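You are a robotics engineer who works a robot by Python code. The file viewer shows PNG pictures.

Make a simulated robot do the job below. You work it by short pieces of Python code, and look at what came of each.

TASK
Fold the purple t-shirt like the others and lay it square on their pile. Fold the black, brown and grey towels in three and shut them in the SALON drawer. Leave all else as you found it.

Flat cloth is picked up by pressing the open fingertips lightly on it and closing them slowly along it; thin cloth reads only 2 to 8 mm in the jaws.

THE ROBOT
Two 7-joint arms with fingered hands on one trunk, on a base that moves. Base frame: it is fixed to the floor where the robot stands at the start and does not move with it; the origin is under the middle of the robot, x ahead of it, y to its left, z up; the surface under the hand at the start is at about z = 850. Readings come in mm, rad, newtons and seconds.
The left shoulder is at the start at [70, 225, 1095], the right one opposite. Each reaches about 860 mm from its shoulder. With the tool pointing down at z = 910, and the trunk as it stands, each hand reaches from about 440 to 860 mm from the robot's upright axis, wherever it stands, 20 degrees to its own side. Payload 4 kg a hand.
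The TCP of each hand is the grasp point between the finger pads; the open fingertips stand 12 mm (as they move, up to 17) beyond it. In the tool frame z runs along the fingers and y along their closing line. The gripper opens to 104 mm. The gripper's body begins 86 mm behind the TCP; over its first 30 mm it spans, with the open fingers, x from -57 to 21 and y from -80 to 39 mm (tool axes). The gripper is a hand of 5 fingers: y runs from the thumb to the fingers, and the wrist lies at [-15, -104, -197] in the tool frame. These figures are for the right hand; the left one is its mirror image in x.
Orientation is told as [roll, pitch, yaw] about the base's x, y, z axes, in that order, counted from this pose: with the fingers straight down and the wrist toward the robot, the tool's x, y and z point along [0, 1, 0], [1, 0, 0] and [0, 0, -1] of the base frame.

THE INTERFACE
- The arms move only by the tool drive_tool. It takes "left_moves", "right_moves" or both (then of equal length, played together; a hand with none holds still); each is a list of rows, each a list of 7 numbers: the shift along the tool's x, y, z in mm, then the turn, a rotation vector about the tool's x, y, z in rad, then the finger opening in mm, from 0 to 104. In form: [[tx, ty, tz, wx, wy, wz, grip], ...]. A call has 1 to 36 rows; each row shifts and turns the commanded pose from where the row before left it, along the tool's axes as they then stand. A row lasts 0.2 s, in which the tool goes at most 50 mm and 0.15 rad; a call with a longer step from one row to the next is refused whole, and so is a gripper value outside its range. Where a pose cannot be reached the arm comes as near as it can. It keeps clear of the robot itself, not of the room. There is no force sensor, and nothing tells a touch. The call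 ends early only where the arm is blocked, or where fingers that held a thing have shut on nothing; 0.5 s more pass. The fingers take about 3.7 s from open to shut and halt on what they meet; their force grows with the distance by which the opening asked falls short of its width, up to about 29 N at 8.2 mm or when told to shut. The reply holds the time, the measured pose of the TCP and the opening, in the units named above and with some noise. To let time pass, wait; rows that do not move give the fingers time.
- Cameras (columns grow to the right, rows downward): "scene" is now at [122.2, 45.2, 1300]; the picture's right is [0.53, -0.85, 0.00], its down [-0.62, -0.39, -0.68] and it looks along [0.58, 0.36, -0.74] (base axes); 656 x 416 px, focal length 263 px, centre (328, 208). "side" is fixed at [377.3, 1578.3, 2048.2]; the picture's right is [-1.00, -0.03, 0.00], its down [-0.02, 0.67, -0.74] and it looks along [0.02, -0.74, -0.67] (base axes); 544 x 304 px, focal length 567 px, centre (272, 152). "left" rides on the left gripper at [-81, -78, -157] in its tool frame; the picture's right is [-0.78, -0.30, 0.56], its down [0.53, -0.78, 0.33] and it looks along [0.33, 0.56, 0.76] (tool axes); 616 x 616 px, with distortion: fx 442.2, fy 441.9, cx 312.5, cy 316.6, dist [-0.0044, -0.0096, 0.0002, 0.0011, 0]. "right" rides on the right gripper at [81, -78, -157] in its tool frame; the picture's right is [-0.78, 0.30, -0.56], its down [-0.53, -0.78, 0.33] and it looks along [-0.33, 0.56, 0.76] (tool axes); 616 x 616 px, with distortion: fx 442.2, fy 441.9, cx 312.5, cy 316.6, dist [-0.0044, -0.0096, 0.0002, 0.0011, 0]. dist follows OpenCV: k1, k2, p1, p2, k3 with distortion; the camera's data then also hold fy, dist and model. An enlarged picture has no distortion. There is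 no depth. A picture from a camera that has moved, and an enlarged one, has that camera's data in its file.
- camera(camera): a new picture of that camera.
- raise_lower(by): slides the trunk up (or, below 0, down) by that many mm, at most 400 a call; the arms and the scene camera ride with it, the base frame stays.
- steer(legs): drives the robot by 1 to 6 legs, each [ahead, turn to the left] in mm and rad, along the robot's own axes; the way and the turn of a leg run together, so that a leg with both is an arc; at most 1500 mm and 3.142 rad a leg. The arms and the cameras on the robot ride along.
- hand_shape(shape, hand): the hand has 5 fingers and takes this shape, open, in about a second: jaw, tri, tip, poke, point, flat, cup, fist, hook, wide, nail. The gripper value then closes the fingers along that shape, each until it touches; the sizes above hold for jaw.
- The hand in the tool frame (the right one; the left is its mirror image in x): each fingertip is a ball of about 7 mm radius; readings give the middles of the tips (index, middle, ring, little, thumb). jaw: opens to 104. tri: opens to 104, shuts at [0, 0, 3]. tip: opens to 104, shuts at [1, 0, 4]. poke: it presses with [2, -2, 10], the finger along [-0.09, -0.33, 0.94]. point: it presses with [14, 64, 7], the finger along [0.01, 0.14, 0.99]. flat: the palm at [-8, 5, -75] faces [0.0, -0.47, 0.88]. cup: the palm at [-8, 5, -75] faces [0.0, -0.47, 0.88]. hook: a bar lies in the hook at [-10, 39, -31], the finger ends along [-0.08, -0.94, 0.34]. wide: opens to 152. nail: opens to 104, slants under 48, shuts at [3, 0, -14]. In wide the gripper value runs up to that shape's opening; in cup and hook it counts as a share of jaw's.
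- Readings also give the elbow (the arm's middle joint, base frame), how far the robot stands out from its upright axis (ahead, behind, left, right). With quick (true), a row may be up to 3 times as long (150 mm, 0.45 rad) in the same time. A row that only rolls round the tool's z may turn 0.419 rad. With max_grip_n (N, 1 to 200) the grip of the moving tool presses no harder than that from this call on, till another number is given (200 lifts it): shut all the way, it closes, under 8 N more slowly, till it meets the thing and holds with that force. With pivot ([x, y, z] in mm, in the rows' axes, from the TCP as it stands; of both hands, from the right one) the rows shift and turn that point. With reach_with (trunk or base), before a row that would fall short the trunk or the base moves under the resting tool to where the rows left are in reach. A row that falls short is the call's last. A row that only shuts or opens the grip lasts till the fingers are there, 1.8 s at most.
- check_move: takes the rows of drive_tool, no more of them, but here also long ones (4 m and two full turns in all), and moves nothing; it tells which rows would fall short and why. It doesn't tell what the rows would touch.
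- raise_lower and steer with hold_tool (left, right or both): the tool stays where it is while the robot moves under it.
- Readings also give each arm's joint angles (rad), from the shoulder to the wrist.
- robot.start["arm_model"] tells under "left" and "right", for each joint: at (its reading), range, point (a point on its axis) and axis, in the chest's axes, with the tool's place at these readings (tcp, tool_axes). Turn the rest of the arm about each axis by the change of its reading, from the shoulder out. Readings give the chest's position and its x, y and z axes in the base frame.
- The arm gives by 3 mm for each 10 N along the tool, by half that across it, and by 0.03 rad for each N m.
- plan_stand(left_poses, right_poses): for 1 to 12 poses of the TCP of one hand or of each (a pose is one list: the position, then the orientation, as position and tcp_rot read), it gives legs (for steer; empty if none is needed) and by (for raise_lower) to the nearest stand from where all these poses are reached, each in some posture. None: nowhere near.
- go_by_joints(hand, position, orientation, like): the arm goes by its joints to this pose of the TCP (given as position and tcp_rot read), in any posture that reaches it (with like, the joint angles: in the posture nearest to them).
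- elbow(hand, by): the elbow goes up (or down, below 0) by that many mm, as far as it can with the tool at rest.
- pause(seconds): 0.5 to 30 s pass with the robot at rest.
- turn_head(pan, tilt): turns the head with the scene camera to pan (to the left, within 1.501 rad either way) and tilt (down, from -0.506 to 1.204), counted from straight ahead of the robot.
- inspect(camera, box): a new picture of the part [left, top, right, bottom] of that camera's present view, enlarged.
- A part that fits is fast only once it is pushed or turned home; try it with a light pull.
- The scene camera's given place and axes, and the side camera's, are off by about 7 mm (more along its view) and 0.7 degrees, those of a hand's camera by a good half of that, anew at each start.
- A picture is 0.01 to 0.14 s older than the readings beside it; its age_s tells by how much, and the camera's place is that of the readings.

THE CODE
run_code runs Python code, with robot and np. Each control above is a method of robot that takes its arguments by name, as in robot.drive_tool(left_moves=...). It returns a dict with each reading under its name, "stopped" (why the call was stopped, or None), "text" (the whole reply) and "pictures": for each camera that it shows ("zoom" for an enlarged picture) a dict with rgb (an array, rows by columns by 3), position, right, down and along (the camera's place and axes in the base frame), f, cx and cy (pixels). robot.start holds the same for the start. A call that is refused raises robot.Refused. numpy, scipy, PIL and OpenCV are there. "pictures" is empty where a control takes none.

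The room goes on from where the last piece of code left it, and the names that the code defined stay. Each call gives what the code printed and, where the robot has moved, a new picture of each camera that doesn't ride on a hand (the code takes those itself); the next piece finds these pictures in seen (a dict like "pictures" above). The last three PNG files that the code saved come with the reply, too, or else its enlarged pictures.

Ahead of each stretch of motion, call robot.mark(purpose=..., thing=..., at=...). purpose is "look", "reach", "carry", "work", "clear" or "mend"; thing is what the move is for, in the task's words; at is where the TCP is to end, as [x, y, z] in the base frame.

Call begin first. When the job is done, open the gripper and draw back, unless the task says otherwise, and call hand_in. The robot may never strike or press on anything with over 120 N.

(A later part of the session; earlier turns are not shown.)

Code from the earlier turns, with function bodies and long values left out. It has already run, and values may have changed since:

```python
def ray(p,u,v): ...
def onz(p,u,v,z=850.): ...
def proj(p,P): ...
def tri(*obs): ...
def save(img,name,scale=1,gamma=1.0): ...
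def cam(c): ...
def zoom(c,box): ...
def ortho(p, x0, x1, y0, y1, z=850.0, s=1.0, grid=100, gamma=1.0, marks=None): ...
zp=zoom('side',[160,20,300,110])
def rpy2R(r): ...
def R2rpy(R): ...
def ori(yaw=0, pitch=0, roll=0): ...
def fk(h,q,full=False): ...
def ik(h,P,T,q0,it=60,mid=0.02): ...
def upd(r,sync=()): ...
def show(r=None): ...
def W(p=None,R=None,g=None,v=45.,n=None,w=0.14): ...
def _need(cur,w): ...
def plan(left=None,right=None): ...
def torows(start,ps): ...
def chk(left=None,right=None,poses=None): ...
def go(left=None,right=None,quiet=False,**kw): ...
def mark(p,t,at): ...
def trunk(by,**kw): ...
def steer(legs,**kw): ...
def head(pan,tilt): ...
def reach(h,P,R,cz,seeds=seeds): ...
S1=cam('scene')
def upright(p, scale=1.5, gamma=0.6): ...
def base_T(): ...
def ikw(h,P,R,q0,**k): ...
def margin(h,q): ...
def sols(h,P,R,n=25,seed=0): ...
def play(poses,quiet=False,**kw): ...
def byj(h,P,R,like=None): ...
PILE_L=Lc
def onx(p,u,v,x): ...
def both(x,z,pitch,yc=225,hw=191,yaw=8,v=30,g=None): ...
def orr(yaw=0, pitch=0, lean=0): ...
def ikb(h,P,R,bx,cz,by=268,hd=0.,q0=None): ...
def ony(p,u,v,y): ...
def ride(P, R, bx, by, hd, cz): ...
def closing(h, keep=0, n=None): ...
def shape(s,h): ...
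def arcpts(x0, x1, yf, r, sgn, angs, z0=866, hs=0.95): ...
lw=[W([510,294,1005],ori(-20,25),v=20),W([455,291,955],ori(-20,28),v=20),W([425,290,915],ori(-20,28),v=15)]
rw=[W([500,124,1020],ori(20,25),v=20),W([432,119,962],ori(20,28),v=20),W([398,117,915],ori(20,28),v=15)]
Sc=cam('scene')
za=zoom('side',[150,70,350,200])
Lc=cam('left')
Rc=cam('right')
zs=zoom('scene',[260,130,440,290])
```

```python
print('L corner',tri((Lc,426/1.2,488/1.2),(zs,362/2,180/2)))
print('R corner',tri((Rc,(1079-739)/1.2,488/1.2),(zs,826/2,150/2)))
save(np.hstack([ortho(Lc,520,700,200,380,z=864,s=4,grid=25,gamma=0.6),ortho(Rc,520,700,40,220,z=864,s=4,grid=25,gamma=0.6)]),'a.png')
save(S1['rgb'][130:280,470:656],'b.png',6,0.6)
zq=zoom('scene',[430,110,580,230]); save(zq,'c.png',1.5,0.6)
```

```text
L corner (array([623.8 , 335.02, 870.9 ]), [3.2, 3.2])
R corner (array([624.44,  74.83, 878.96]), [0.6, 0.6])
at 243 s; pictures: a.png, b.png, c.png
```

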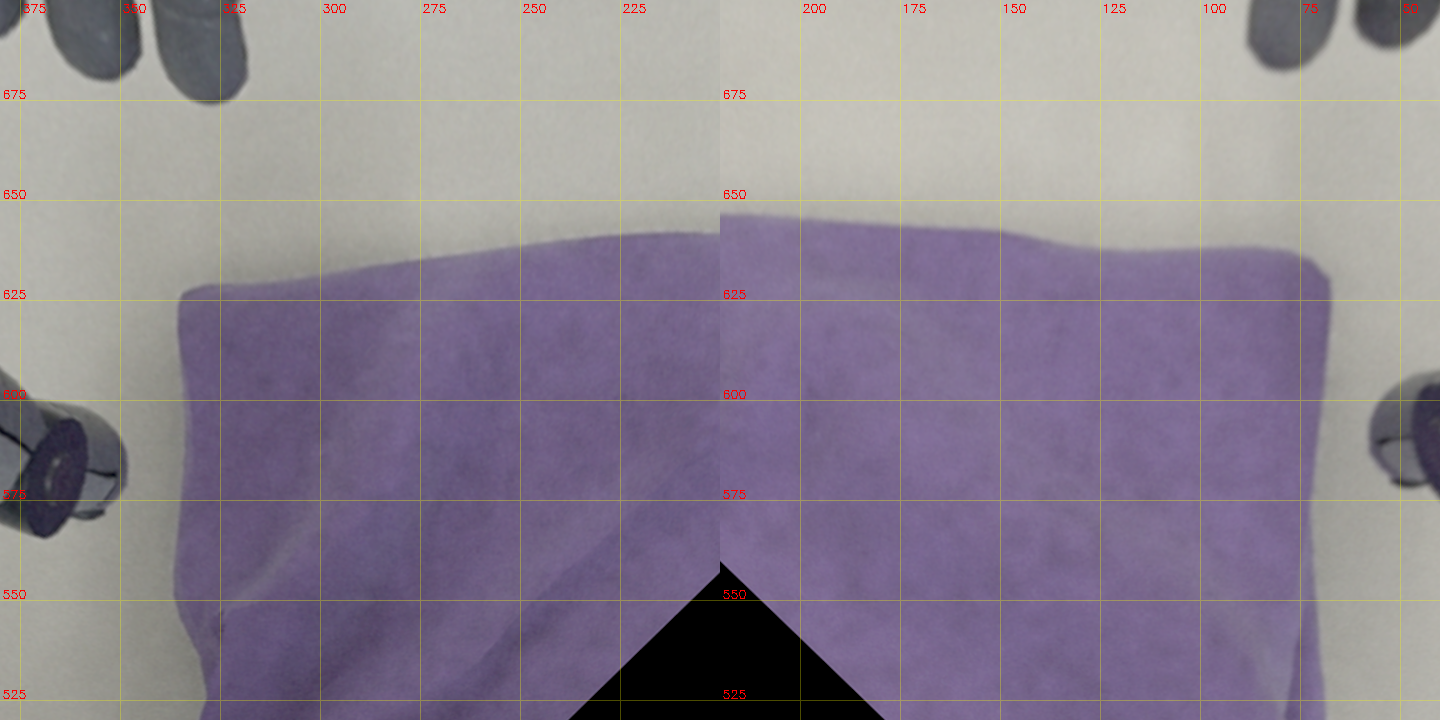

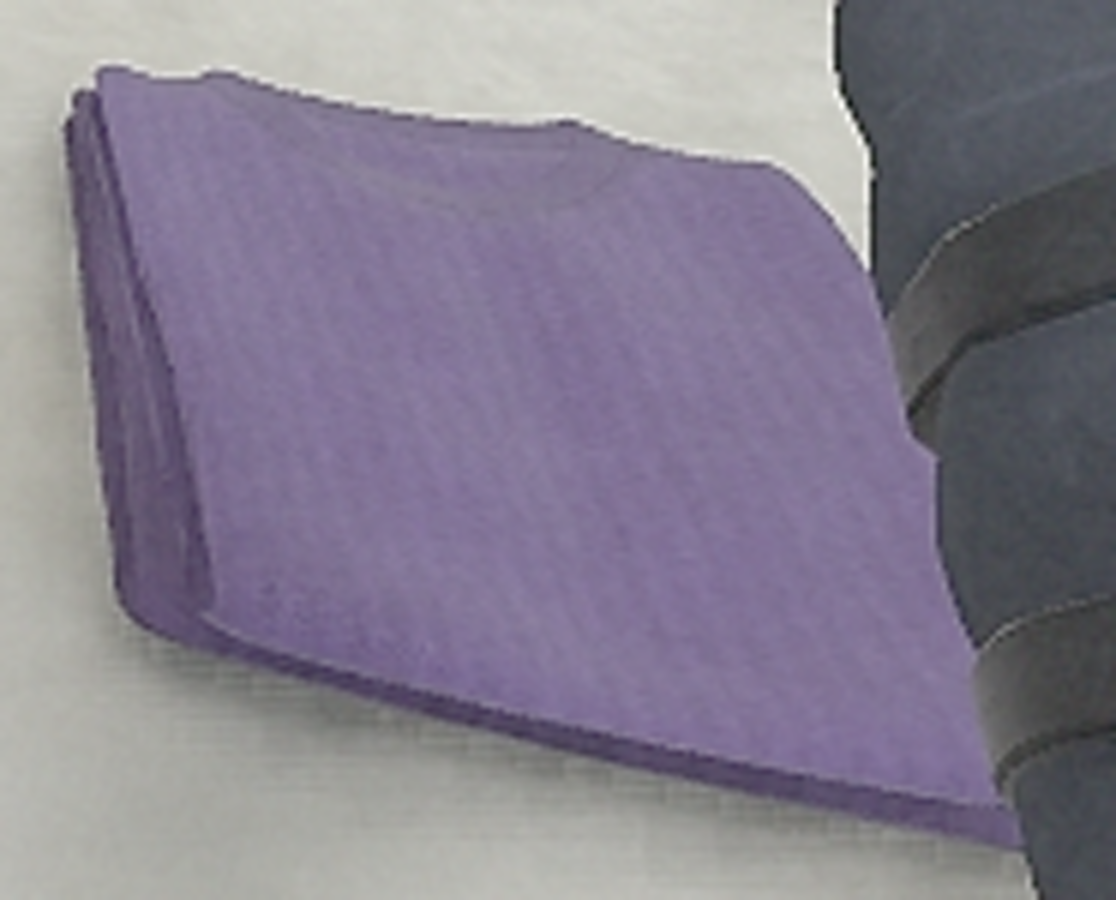

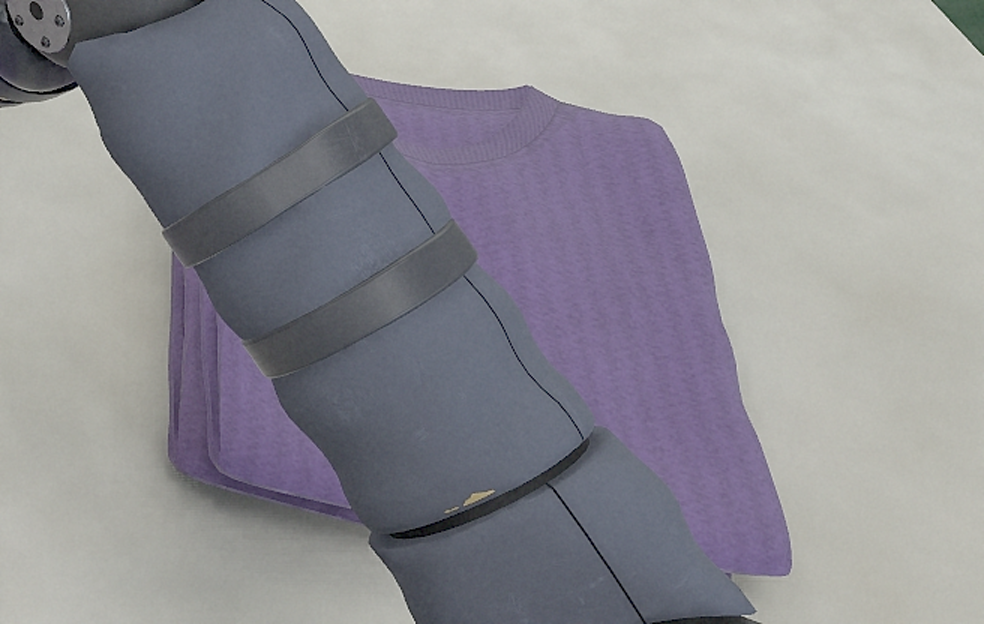

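```python
mark('reach','folded purple t-shirt',[612,108,863])
lw=[W([611,299,905],ori(-6),g=44,v=25),W([611,299,863],v=12)]
rw=[W([613,107,905],ori(6),g=44,v=25),W([613,107,863],v=12)]
chk(lw,rw)
r=go(lw,rw)
r=go(closing('left',-0.6),closing('right',-0.6))
Lc=cam('left'); Rc=cam('right'); save(np.hstack([Lc['rgb'],Rc['rgb']]),'a.png',1.2,0.6)
mark('carry','folded purple t-shirt',[560,107,960])
r=go([W([588,300,900],ori(-10,3),v=14),W([555,300,965],ori(-14,8),v=22)],[W([590,106,900],ori(10,3),v=14),W([555,106,965],ori(14,8),v=22)])
Lc=cam('left'); Rc=cam('right'); save(np.hstack([Lc['rgb'],Rc['rgb']]),'b.png',1.2,0.6)
za=zoom('side',[150,70,350,200]); save(za,'c.png',2.4,0.6)
```

```text
check 7 rows: every row is in reach
left fingertips at the last pose, as now bent (base frame): [[645.0, 289.0, 858.0], [646.0, 306.0, 858.0], [648.0, 323.0, 862.0], [652.0, 338.0, 874.0], [580.0, 302.0, 859.0]]
right fingertips at the last pose, as now bent (base frame): [[646.0, 116.0, 859.0], [648.0, 99.0, 859.0], [650.0, 83.0, 863.0], [653.0, 68.0, 875.0], [580.0, 103.0, 860.0]]
left [611.4 297.9 867.8] rpy [-0.11 -0.11 -6.19] gap 44.5 q [0.716, 0.192, -0.801, 1.353, 0.213, -1.251, 0.707] elbow [285.0, 534.0, 1023.0]
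right [613.9 107.1 868.6] rpy [ 0.   -0.17  6.02] gap 43.9 q [0.686, 0.312, -0.677, 1.354, 0.386, -1.152, 0.415] elbow [235.0, -53.0, 1025.0]
t 244.6 base [-26.0, 275.3, -0.066] chest [-29.3, 279.9, 1260.4]
left [599.3 298.9 866.3] rpy [-0.23 -0.4  -6.3 ] gap 10.0 q [0.681, 0.213, -0.805, 1.419, 0.197, -1.269, 0.723] elbow [277.0, 541.0, 1016.0]
right [601.6 106.2 866. ] rpy [ 0.11 -0.4   6.07] gap 11.7 q [0.649, 0.337, -0.674, 1.421, 0.375, -1.164, 0.431] elbow [225.0, -60.0, 1018.0]
t 247.5 base [-26.0, 275.3, -0.066] chest [-28.0, 279.7, 1260.1]
left [556.3 299.6 964.1] rpy [  0.11  -8.08 -13.98] gap 8.5 q [0.66, 0.326, -0.775, 1.834, 0.232, -1.429, 0.672] elbow [269.0, 578.0, 1019.0]
right [556.6 105.7 964.3] rpy [-0.11 -8.02 14.09] gap 10.0 q [0.611, 0.504, -0.621, 1.836, 0.487, -1.279, 0.412] elbow [200.0, -111.0, 1029.0]
t 249.6 base [-26.0, 275.3, -0.066] chest [-26.2, 279.6, 1260.8]
at 250 s; pictures: scene, side, a.png, b.png, c.png
```

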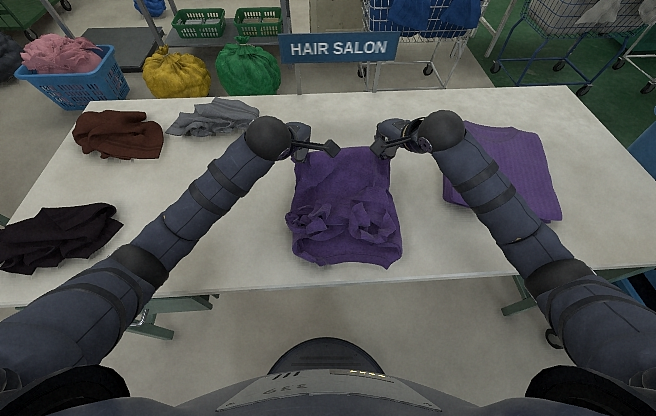

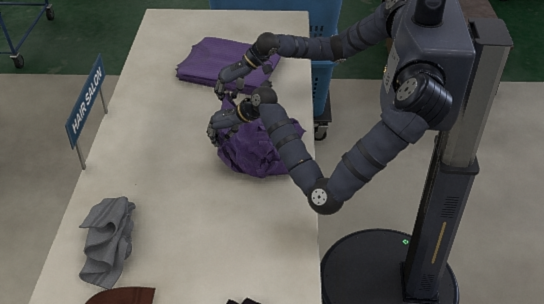

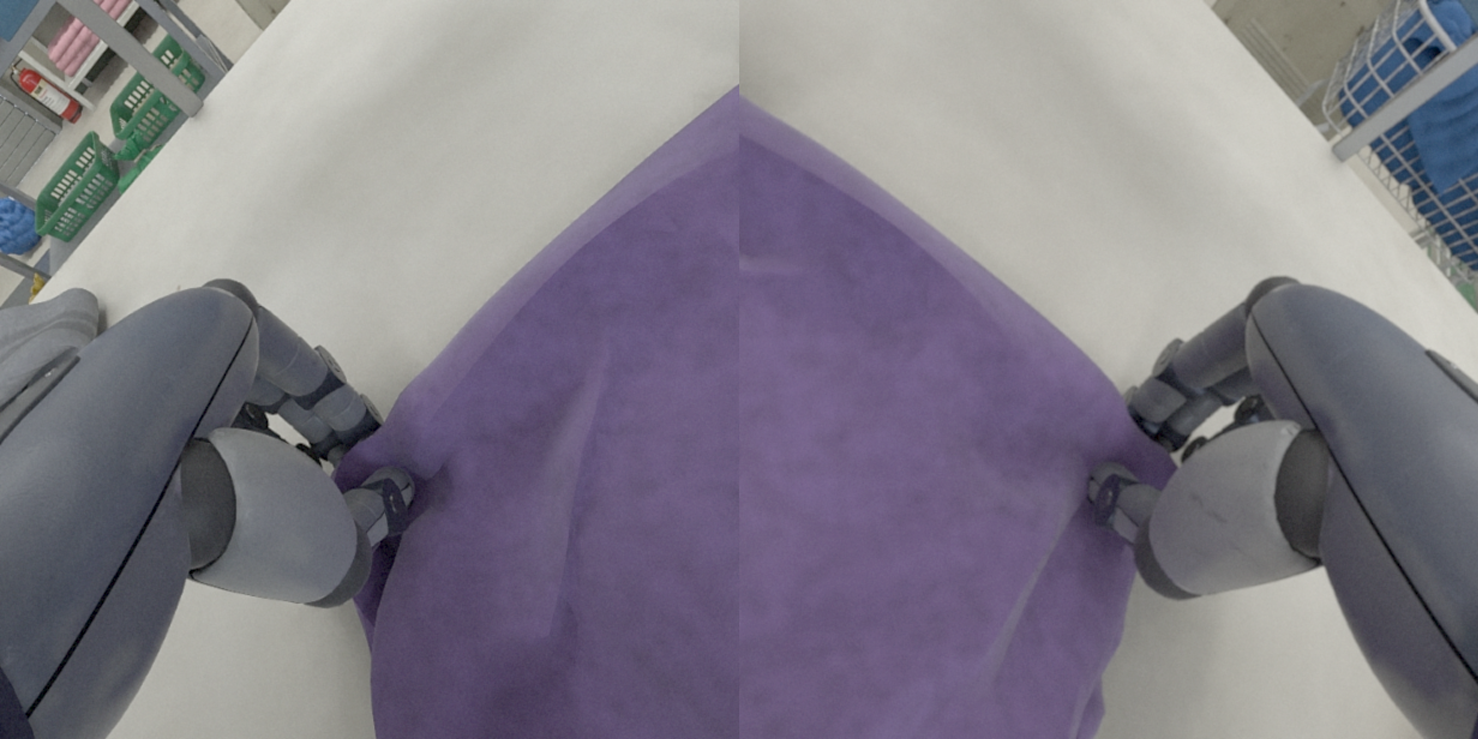

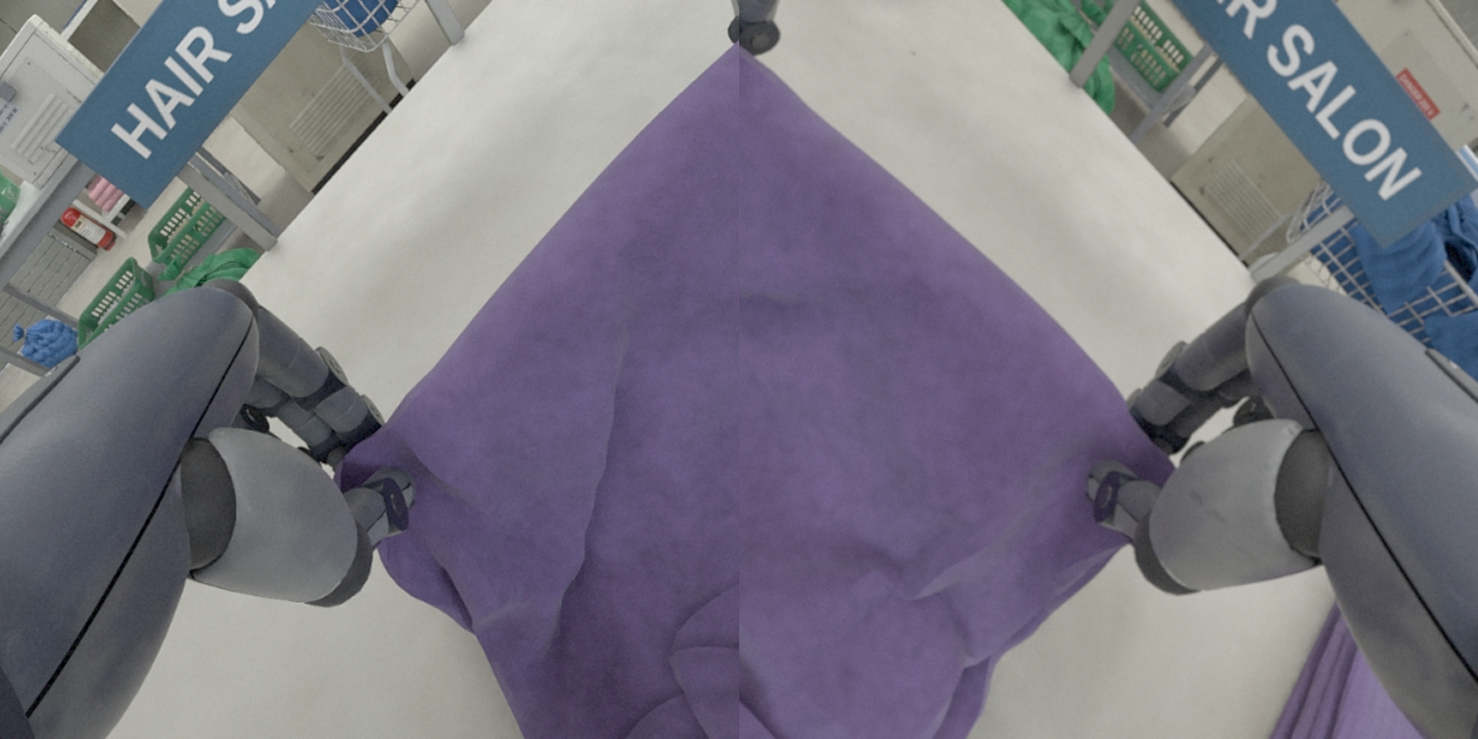

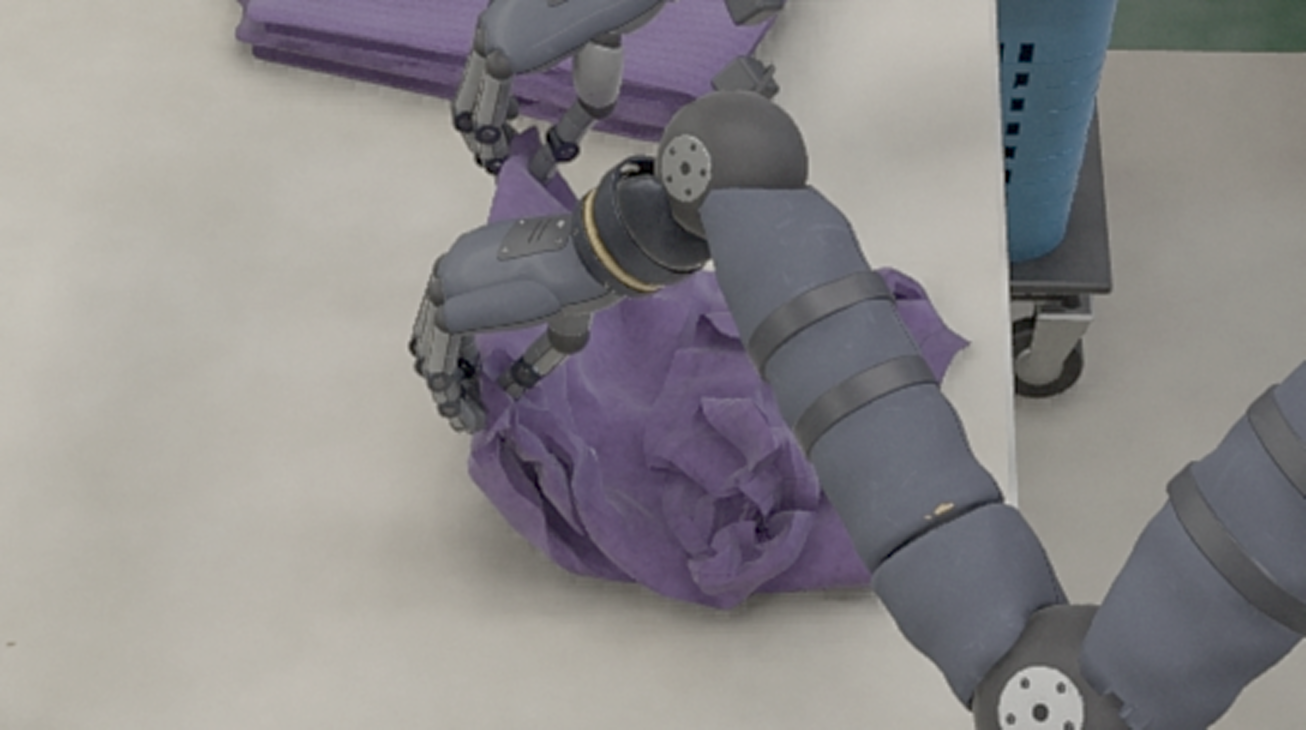

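```python
mark('carry','folded purple t-shirt',[560,106,1260])
r=go([W([535,301,1050],ori(-14,12),v=22),W([560,301,1130],ori(-14,15),v=22)],[W([535,105,1050],ori(14,12),v=22),W([560,105,1130],ori(14,15),v=22)],quiet=True)
r=trunk(130)
zs=zoom('scene',[250,130,460,340]); save(zs,'a.png',2,0.6)
za=zoom('side',[130,0,330,160]); save(za,'c.png',2.4,0.6)
```

```text
left [ 561.8  300.5 1258.3] rpy [ -0.11 -15.07 -14.09] gap 8.2 q [0.929, 0.284, -0.672, 1.962, 0.351, -1.698, 0.649] elbow [328.0, 563.0, 1211.0]
right [ 562.2  104.6 1258.3] rpy [  0.   -14.78  13.92] gap 10.0 q [0.881, 0.49, -0.524, 1.955, 0.618, -1.541, 0.443] elbow [257.0, -112.0, 1215.0]
t 254.1 base [-26.0, 275.3, -0.066] chest [-26.2, 279.3, 1389.9]
at 255 s; pictures: scene, side, a.png, c.png
```

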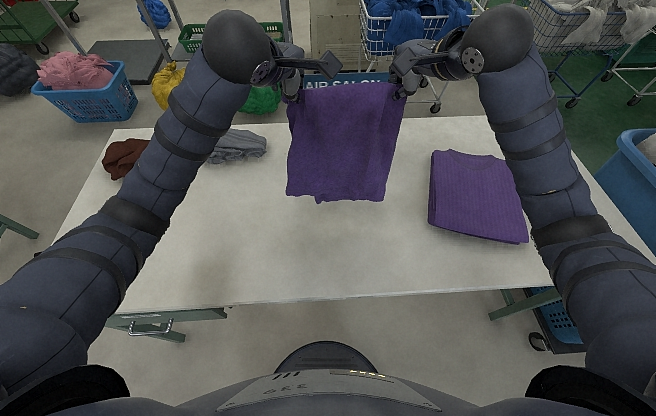

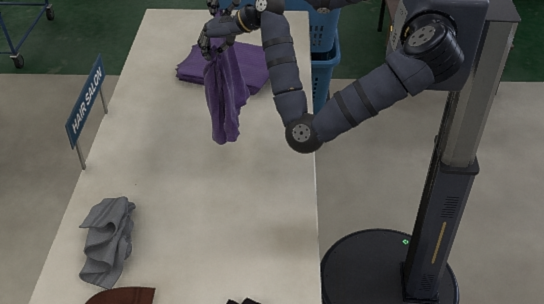

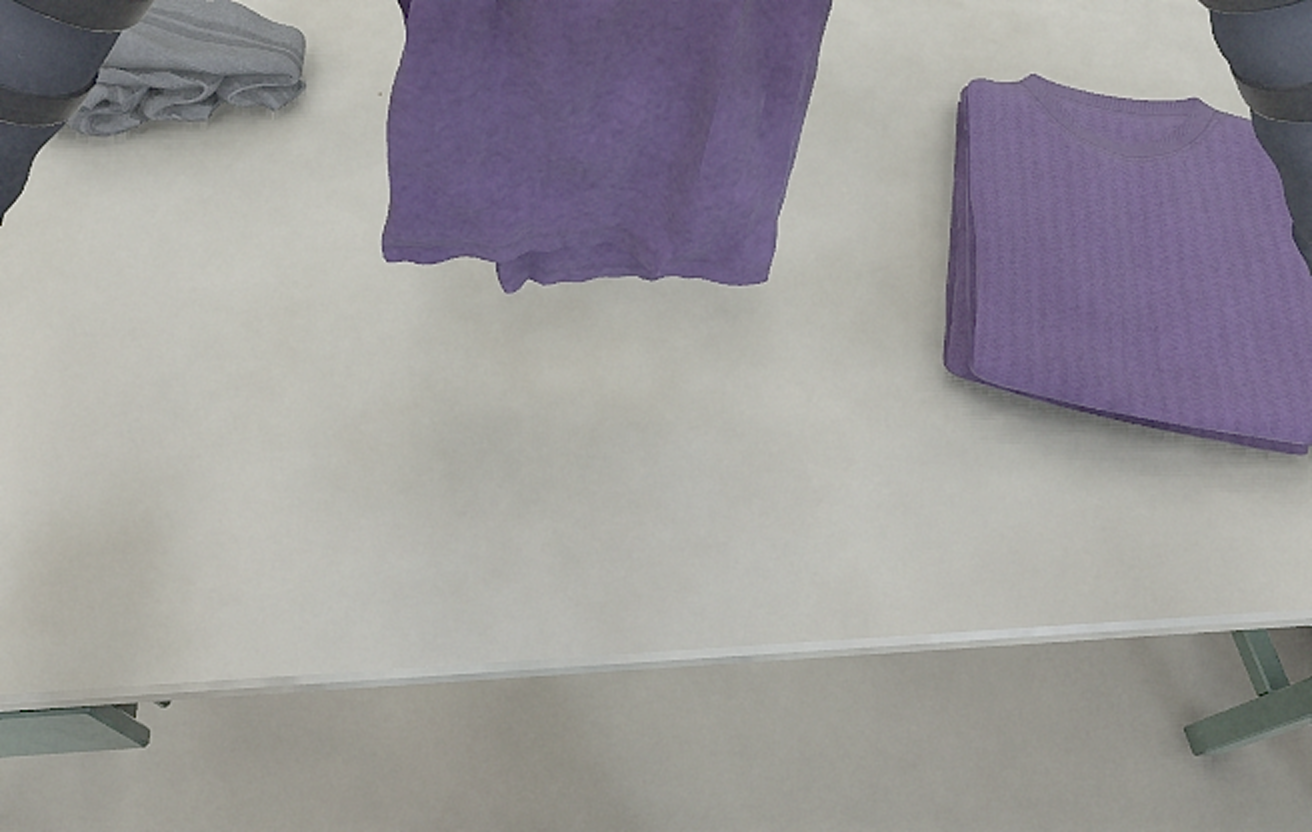

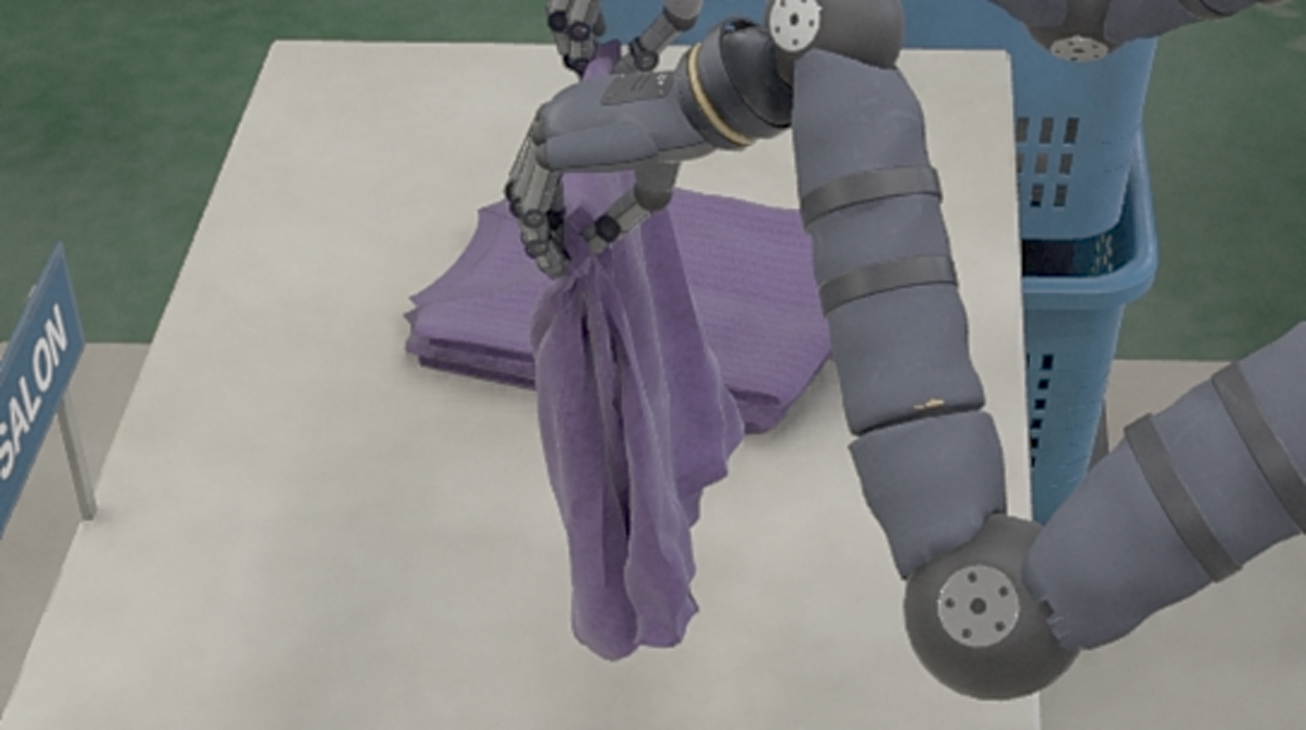

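```python
def s1(u,v): return (S1,470+u/6-0.42,130+v/6-0.42)
print('collar L',tri((zs,1031/2,74/2),s1(215,72),(zp,91,152)))
print('collar R',tri((zs,1196/2,98/2),(zq,528/1.5,85/1.5),s1(575,122),(zp,143,88)))
print('shoulder L',tri((zs,970/2,80/2),s1(102,68),(zp,97,165),(PILE_L,68/1.5,415/1.5)))
print('shoulder R',tri((zq,655/1.5,120/1.5),s1(775,165),(zp,190,57)))
print('near L',tri((zs,972/2,372/2),(zq,215/1.5,465/1.5),s1(210,610),(PILE_L,375/1.5,250/1.5)))
print('near R',tri((zs,1308/2,440/2),(zq,790/1.5,572/1.5),(zp,447,102)))
mark('carry','folded purple t-shirt',[700,-370,1258])
r=steer([[0,-1.29],[220,0],[0,0.86]])
zs=zoom('scene',[200,60,480,300]); save(zs,'a.png',2,0.6)
```

```text
collar L (array([ 789.34, -234.38,  864.05]), [1.7, 3.1, 4.7])
collar R (array([ 750.71, -380.08,  862.68]), [1.3, 3.1, 3.8, 8.0])
shoulder L (array([ 767.06, -162.8 ,  887.11]), [1.6, 2.5, 1.8, 2.2])
shoulder R (array([ 698.33, -423.97,  878.32]), [3.7, 3.5, 7.1])
near L (array([470.05, -81.57, 877.27]), [1.5, 0.1, 2.7, 1.3])
near R (array([ 389.67, -318.77,  882.09]), [9.4, 12.2, 3.4])
left [ 561.6 -165.5 1258.9] rpy [ -0.11 -15.01 -39.08] gap 1.8 q [0.93, 0.283, -0.67, 1.96, 0.353, -1.702, 0.649] elbow [461.0, 169.0, 1211.0]
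right [ 479.3 -343.5 1259.6] rpy [  0.11 -14.73 -11.17] gap 5.8 q [0.883, 0.49, -0.522, 1.953, 0.62, -1.543, 0.443] elbow [112.0, -411.0, 1216.0]
t 262.3 base [21.0, 64.6, -0.505] chest [19.9, 63.9, 1390.0]
at 262 s; pictures: scene, side, a.png
```

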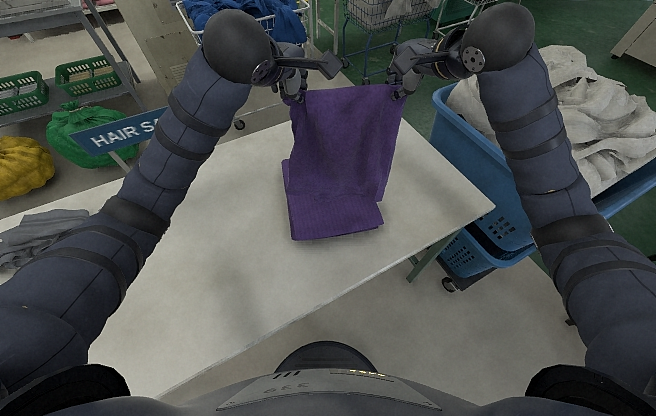

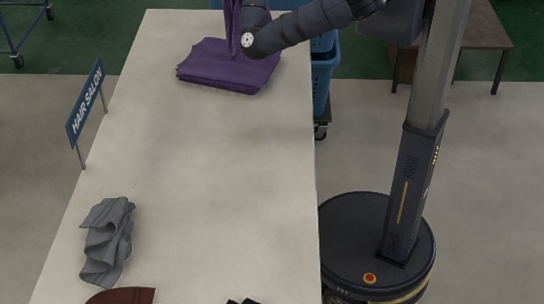

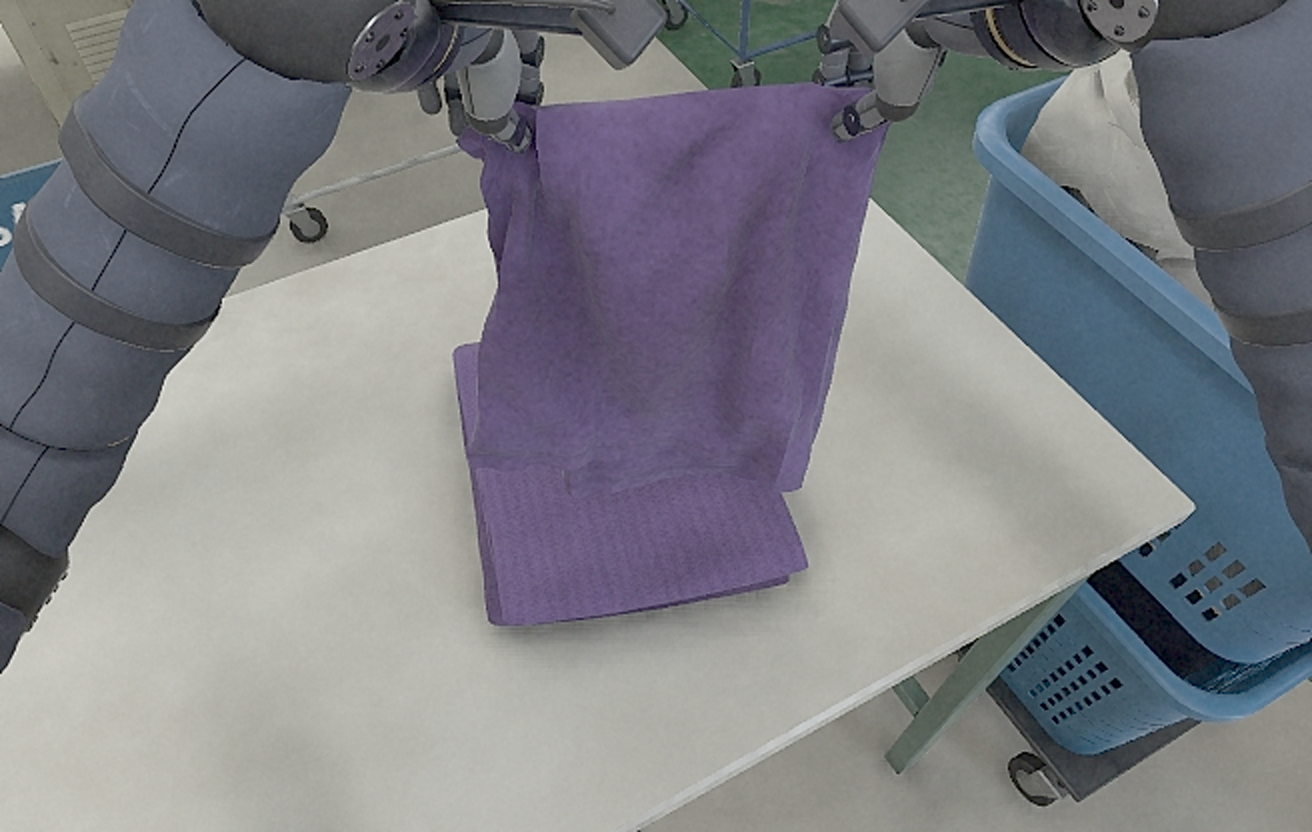

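```python
PU=np.array([np.cos(np.radians(-16)),np.sin(np.radians(-16)),0]); PN=np.array([-PU[1],PU[0],0]); P0=np.array([430,-204,0.])
def pp(s,z,pitch,hw=98,v=25,g=None,dn=0,toe=12):
    return (W(P0+PU*s+PN*(hw+dn)+[0,0,z],ori(-16-toe,pitch),v=v,g=g),W(P0+PU*s+PN*(-hw+dn)+[0,0,z],ori(-16+toe,pitch),v=v,g=g))
pts=[pp(330,1240,22,v=18),pp(328,1215,22,v=14),pp(305,1175,24,v=20),pp(170,1030,32),pp(75,945,38)]
lw=[p[0] for p in pts]; rw=[p[1] for p in pts]
chk(lw+[pp(22,903,42)[0]],rw+[pp(22,903,42)[1]])
mark('carry','folded purple t-shirt',pp(22,903,42)[1]['p'])
r=go(lw,rw)
zs=zoom('scene',[240,120,440,290]); save(zs,'a.png',2,0.6)
za=zoom('side',[150,10,320,120]); save(za,'b.png',2.4,0.6)
Lc=cam('left'); Rc=cam('right'); save(np.hstack([Lc['rgb'],Rc['rgb']]),'c.png',1.2,0.6)
```

```text
check 36 rows: every row is in reach
left fingertips at the last pose, as now bent (base frame): [[488.0, -130.0, 908.0], [493.0, -113.0, 906.0], [494.0, -94.0, 904.0], [494.0, -77.0, 914.0], [475.0, -121.0, 902.0]]
right fingertips at the last pose, as now bent (base frame): [[439.0, -299.0, 909.0], [435.0, -317.0, 908.0], [427.0, -333.0, 906.0], [418.0, -347.0, 916.0], [423.0, -300.0, 901.0]]
left [ 528.5 -131.3  945.3] rpy [  0.   -37.99 -27.9 ] gap 1.6 q [0.101, 0.281, -0.805, 1.649, -0.995, -0.824, 1.398] elbow [267.0, 273.0, 1072.0]
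right [ 474.6 -319.3  944.9] rpy [ -0.17 -37.82  -3.9 ] gap 5.5 q [0.12, 0.382, -0.492, 1.543, 0.312, -0.171, 0.082] elbow [-35.0, -294.0, 1085.0]
t 271.4 base [21.0, 64.6, -0.505] chest [19.4, 63.5, 1390.4]
at 271 s; pictures: scene, side, a.png, b.png, c.png
```

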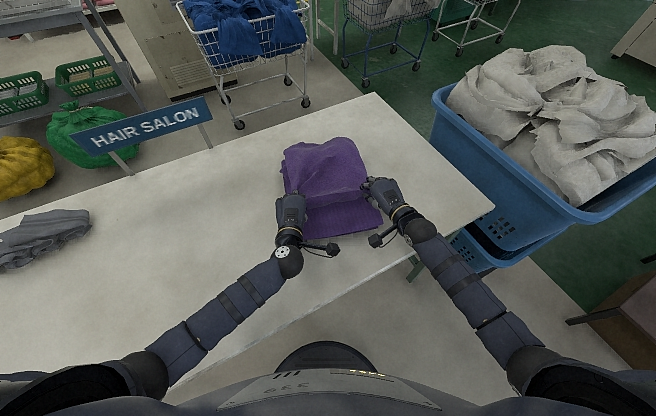

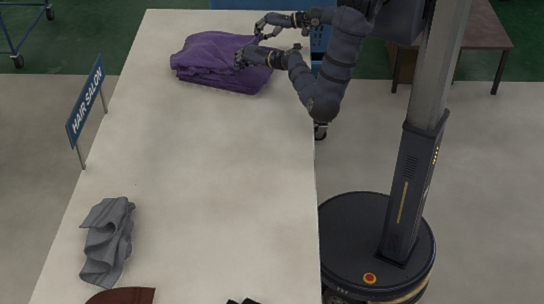

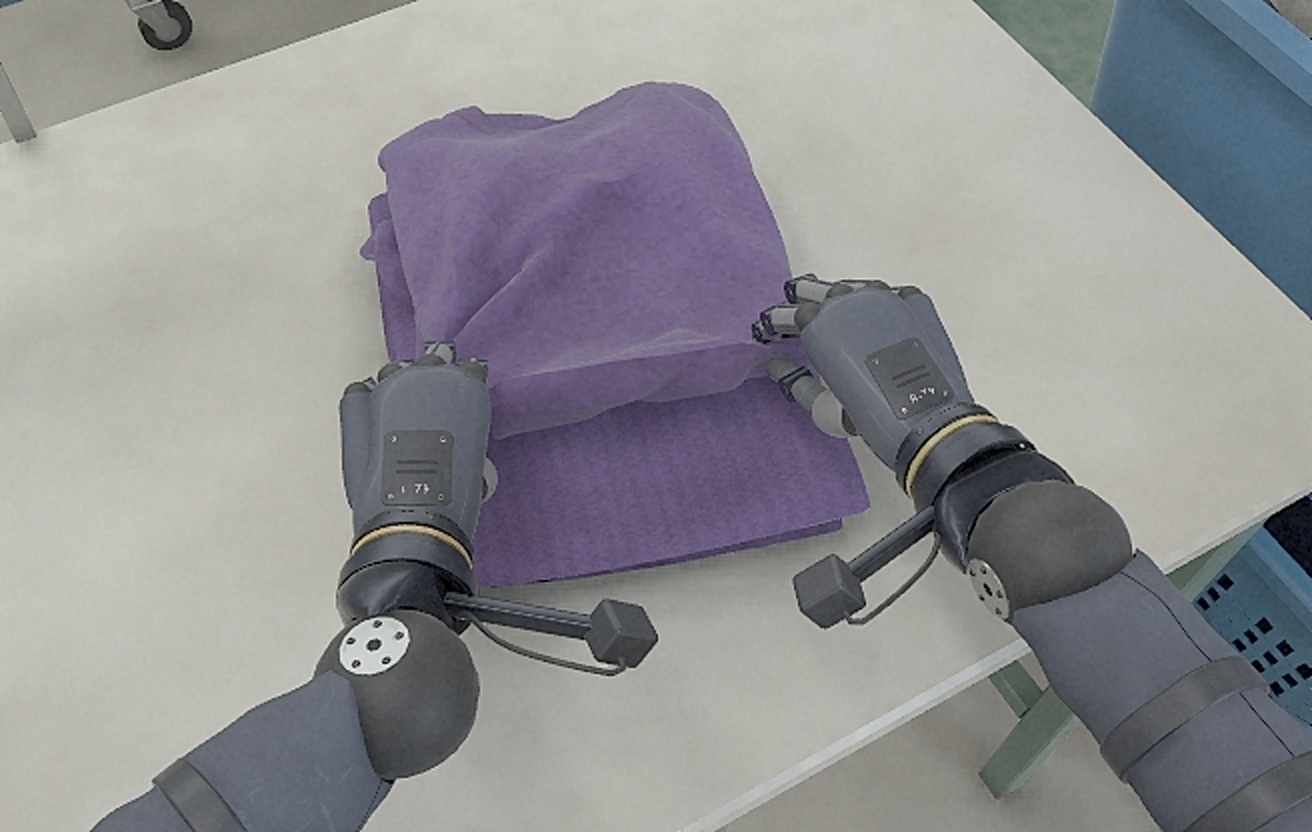

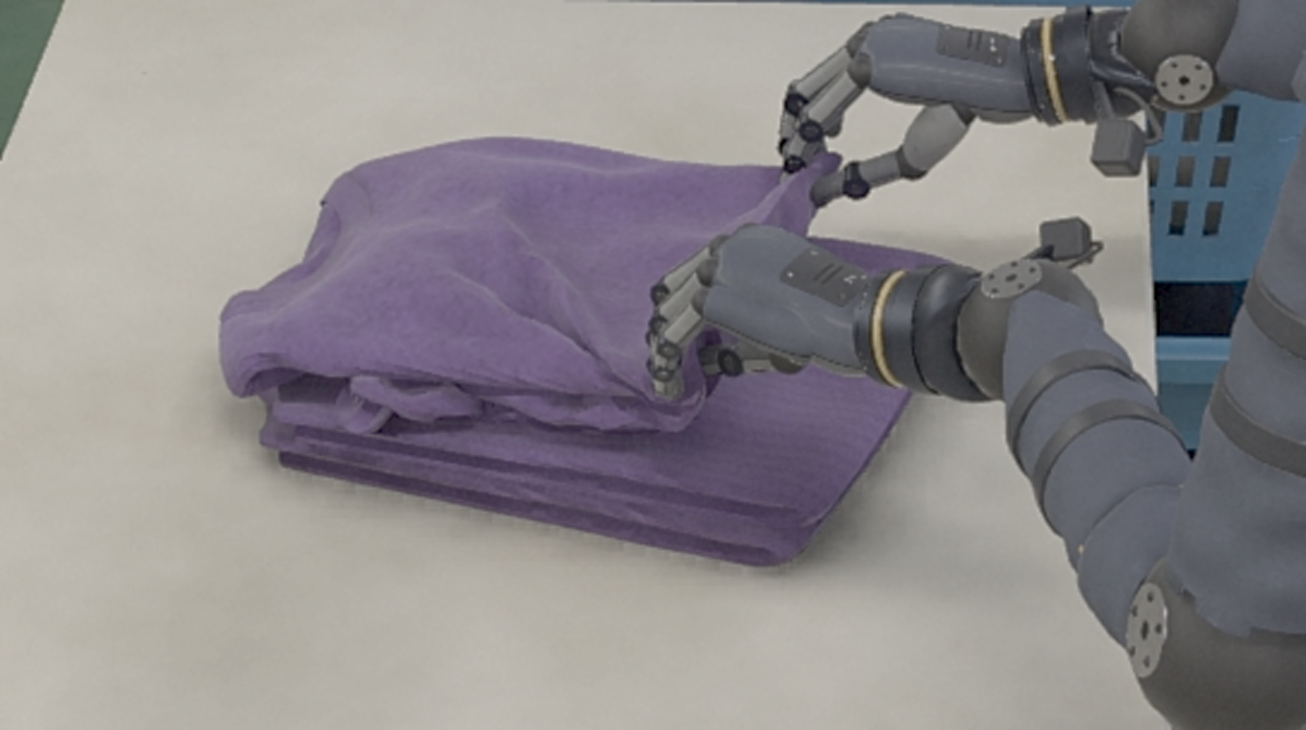

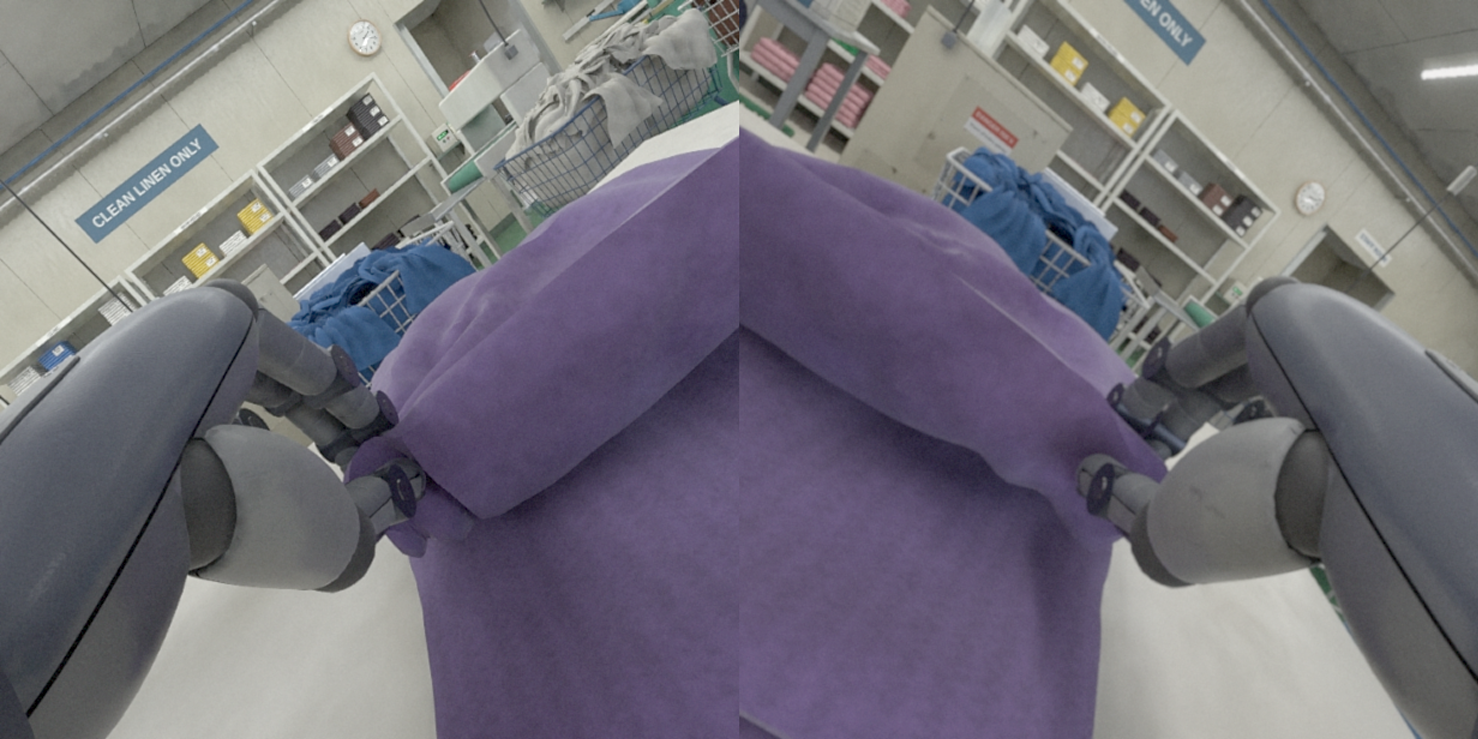

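```python
import inspect as _i
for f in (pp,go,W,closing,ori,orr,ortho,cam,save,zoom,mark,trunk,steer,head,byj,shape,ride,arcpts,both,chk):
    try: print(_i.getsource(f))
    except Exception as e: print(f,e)
show()
p=cam('scene'); save(p,'a.png',2,0.6)
l=cam('left'); r=cam('right')
save(l,'l.png',1,0.6); save(r,'r.png',1,0.6)
```

```text
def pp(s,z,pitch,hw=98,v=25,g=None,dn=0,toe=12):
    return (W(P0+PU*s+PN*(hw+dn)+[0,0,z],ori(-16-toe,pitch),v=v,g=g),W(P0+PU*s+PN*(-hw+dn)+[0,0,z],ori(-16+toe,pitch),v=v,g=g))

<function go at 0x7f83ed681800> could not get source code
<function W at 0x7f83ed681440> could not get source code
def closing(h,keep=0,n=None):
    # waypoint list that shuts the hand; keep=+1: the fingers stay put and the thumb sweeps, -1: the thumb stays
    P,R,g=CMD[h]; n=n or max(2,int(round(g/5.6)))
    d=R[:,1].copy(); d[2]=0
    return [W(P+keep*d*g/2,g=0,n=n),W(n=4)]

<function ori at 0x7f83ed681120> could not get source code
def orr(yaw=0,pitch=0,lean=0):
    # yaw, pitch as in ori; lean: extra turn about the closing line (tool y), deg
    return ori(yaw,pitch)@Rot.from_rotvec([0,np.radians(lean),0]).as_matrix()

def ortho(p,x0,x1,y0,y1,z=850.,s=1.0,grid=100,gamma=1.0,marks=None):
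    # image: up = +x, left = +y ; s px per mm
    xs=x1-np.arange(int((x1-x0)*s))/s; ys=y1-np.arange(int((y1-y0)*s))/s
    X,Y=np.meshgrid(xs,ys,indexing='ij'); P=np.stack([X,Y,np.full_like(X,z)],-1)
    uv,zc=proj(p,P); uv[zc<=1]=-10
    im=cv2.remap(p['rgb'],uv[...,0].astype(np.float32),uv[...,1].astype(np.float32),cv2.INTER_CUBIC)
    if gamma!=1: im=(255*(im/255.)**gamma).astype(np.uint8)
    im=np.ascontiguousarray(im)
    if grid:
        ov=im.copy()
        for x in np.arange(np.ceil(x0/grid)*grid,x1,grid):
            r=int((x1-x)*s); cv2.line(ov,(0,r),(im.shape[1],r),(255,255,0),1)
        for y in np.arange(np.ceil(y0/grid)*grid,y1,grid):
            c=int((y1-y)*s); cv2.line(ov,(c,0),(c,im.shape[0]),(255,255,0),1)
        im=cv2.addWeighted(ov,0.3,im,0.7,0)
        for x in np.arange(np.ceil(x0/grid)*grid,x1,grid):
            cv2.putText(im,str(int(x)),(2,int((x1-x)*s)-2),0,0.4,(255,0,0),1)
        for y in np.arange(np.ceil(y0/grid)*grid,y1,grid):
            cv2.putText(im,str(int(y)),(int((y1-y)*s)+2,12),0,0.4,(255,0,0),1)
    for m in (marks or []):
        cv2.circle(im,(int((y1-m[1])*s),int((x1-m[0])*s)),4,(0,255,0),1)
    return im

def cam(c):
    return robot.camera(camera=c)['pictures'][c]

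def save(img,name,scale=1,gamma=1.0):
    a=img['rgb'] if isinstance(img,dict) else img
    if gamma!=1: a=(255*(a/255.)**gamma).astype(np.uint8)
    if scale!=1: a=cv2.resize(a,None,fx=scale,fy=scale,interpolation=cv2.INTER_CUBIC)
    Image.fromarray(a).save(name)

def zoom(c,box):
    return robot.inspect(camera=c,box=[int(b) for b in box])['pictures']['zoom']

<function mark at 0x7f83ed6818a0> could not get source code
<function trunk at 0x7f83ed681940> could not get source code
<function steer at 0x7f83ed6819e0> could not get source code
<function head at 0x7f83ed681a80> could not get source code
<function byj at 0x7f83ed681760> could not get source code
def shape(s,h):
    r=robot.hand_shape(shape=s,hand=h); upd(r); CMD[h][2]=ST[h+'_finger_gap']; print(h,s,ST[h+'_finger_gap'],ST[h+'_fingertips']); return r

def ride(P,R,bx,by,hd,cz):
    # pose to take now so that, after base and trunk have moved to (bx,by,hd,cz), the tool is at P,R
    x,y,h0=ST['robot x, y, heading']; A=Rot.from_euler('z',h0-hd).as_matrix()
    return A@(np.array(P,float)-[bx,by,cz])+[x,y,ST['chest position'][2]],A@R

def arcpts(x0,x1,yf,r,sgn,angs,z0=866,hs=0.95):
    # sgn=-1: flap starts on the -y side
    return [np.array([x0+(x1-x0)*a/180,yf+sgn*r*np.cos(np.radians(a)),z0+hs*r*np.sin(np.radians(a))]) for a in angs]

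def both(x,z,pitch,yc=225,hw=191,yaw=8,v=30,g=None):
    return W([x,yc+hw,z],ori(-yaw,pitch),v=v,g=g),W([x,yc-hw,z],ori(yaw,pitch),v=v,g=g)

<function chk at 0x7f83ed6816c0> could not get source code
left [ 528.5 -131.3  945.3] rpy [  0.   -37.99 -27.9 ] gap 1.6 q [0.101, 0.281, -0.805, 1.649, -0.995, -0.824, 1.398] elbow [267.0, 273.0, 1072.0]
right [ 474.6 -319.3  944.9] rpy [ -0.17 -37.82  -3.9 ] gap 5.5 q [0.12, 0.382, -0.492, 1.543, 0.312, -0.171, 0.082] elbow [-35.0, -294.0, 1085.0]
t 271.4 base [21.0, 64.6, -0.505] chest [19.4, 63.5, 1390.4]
at 271 s; pictures: a.png, l.png, r.png
```

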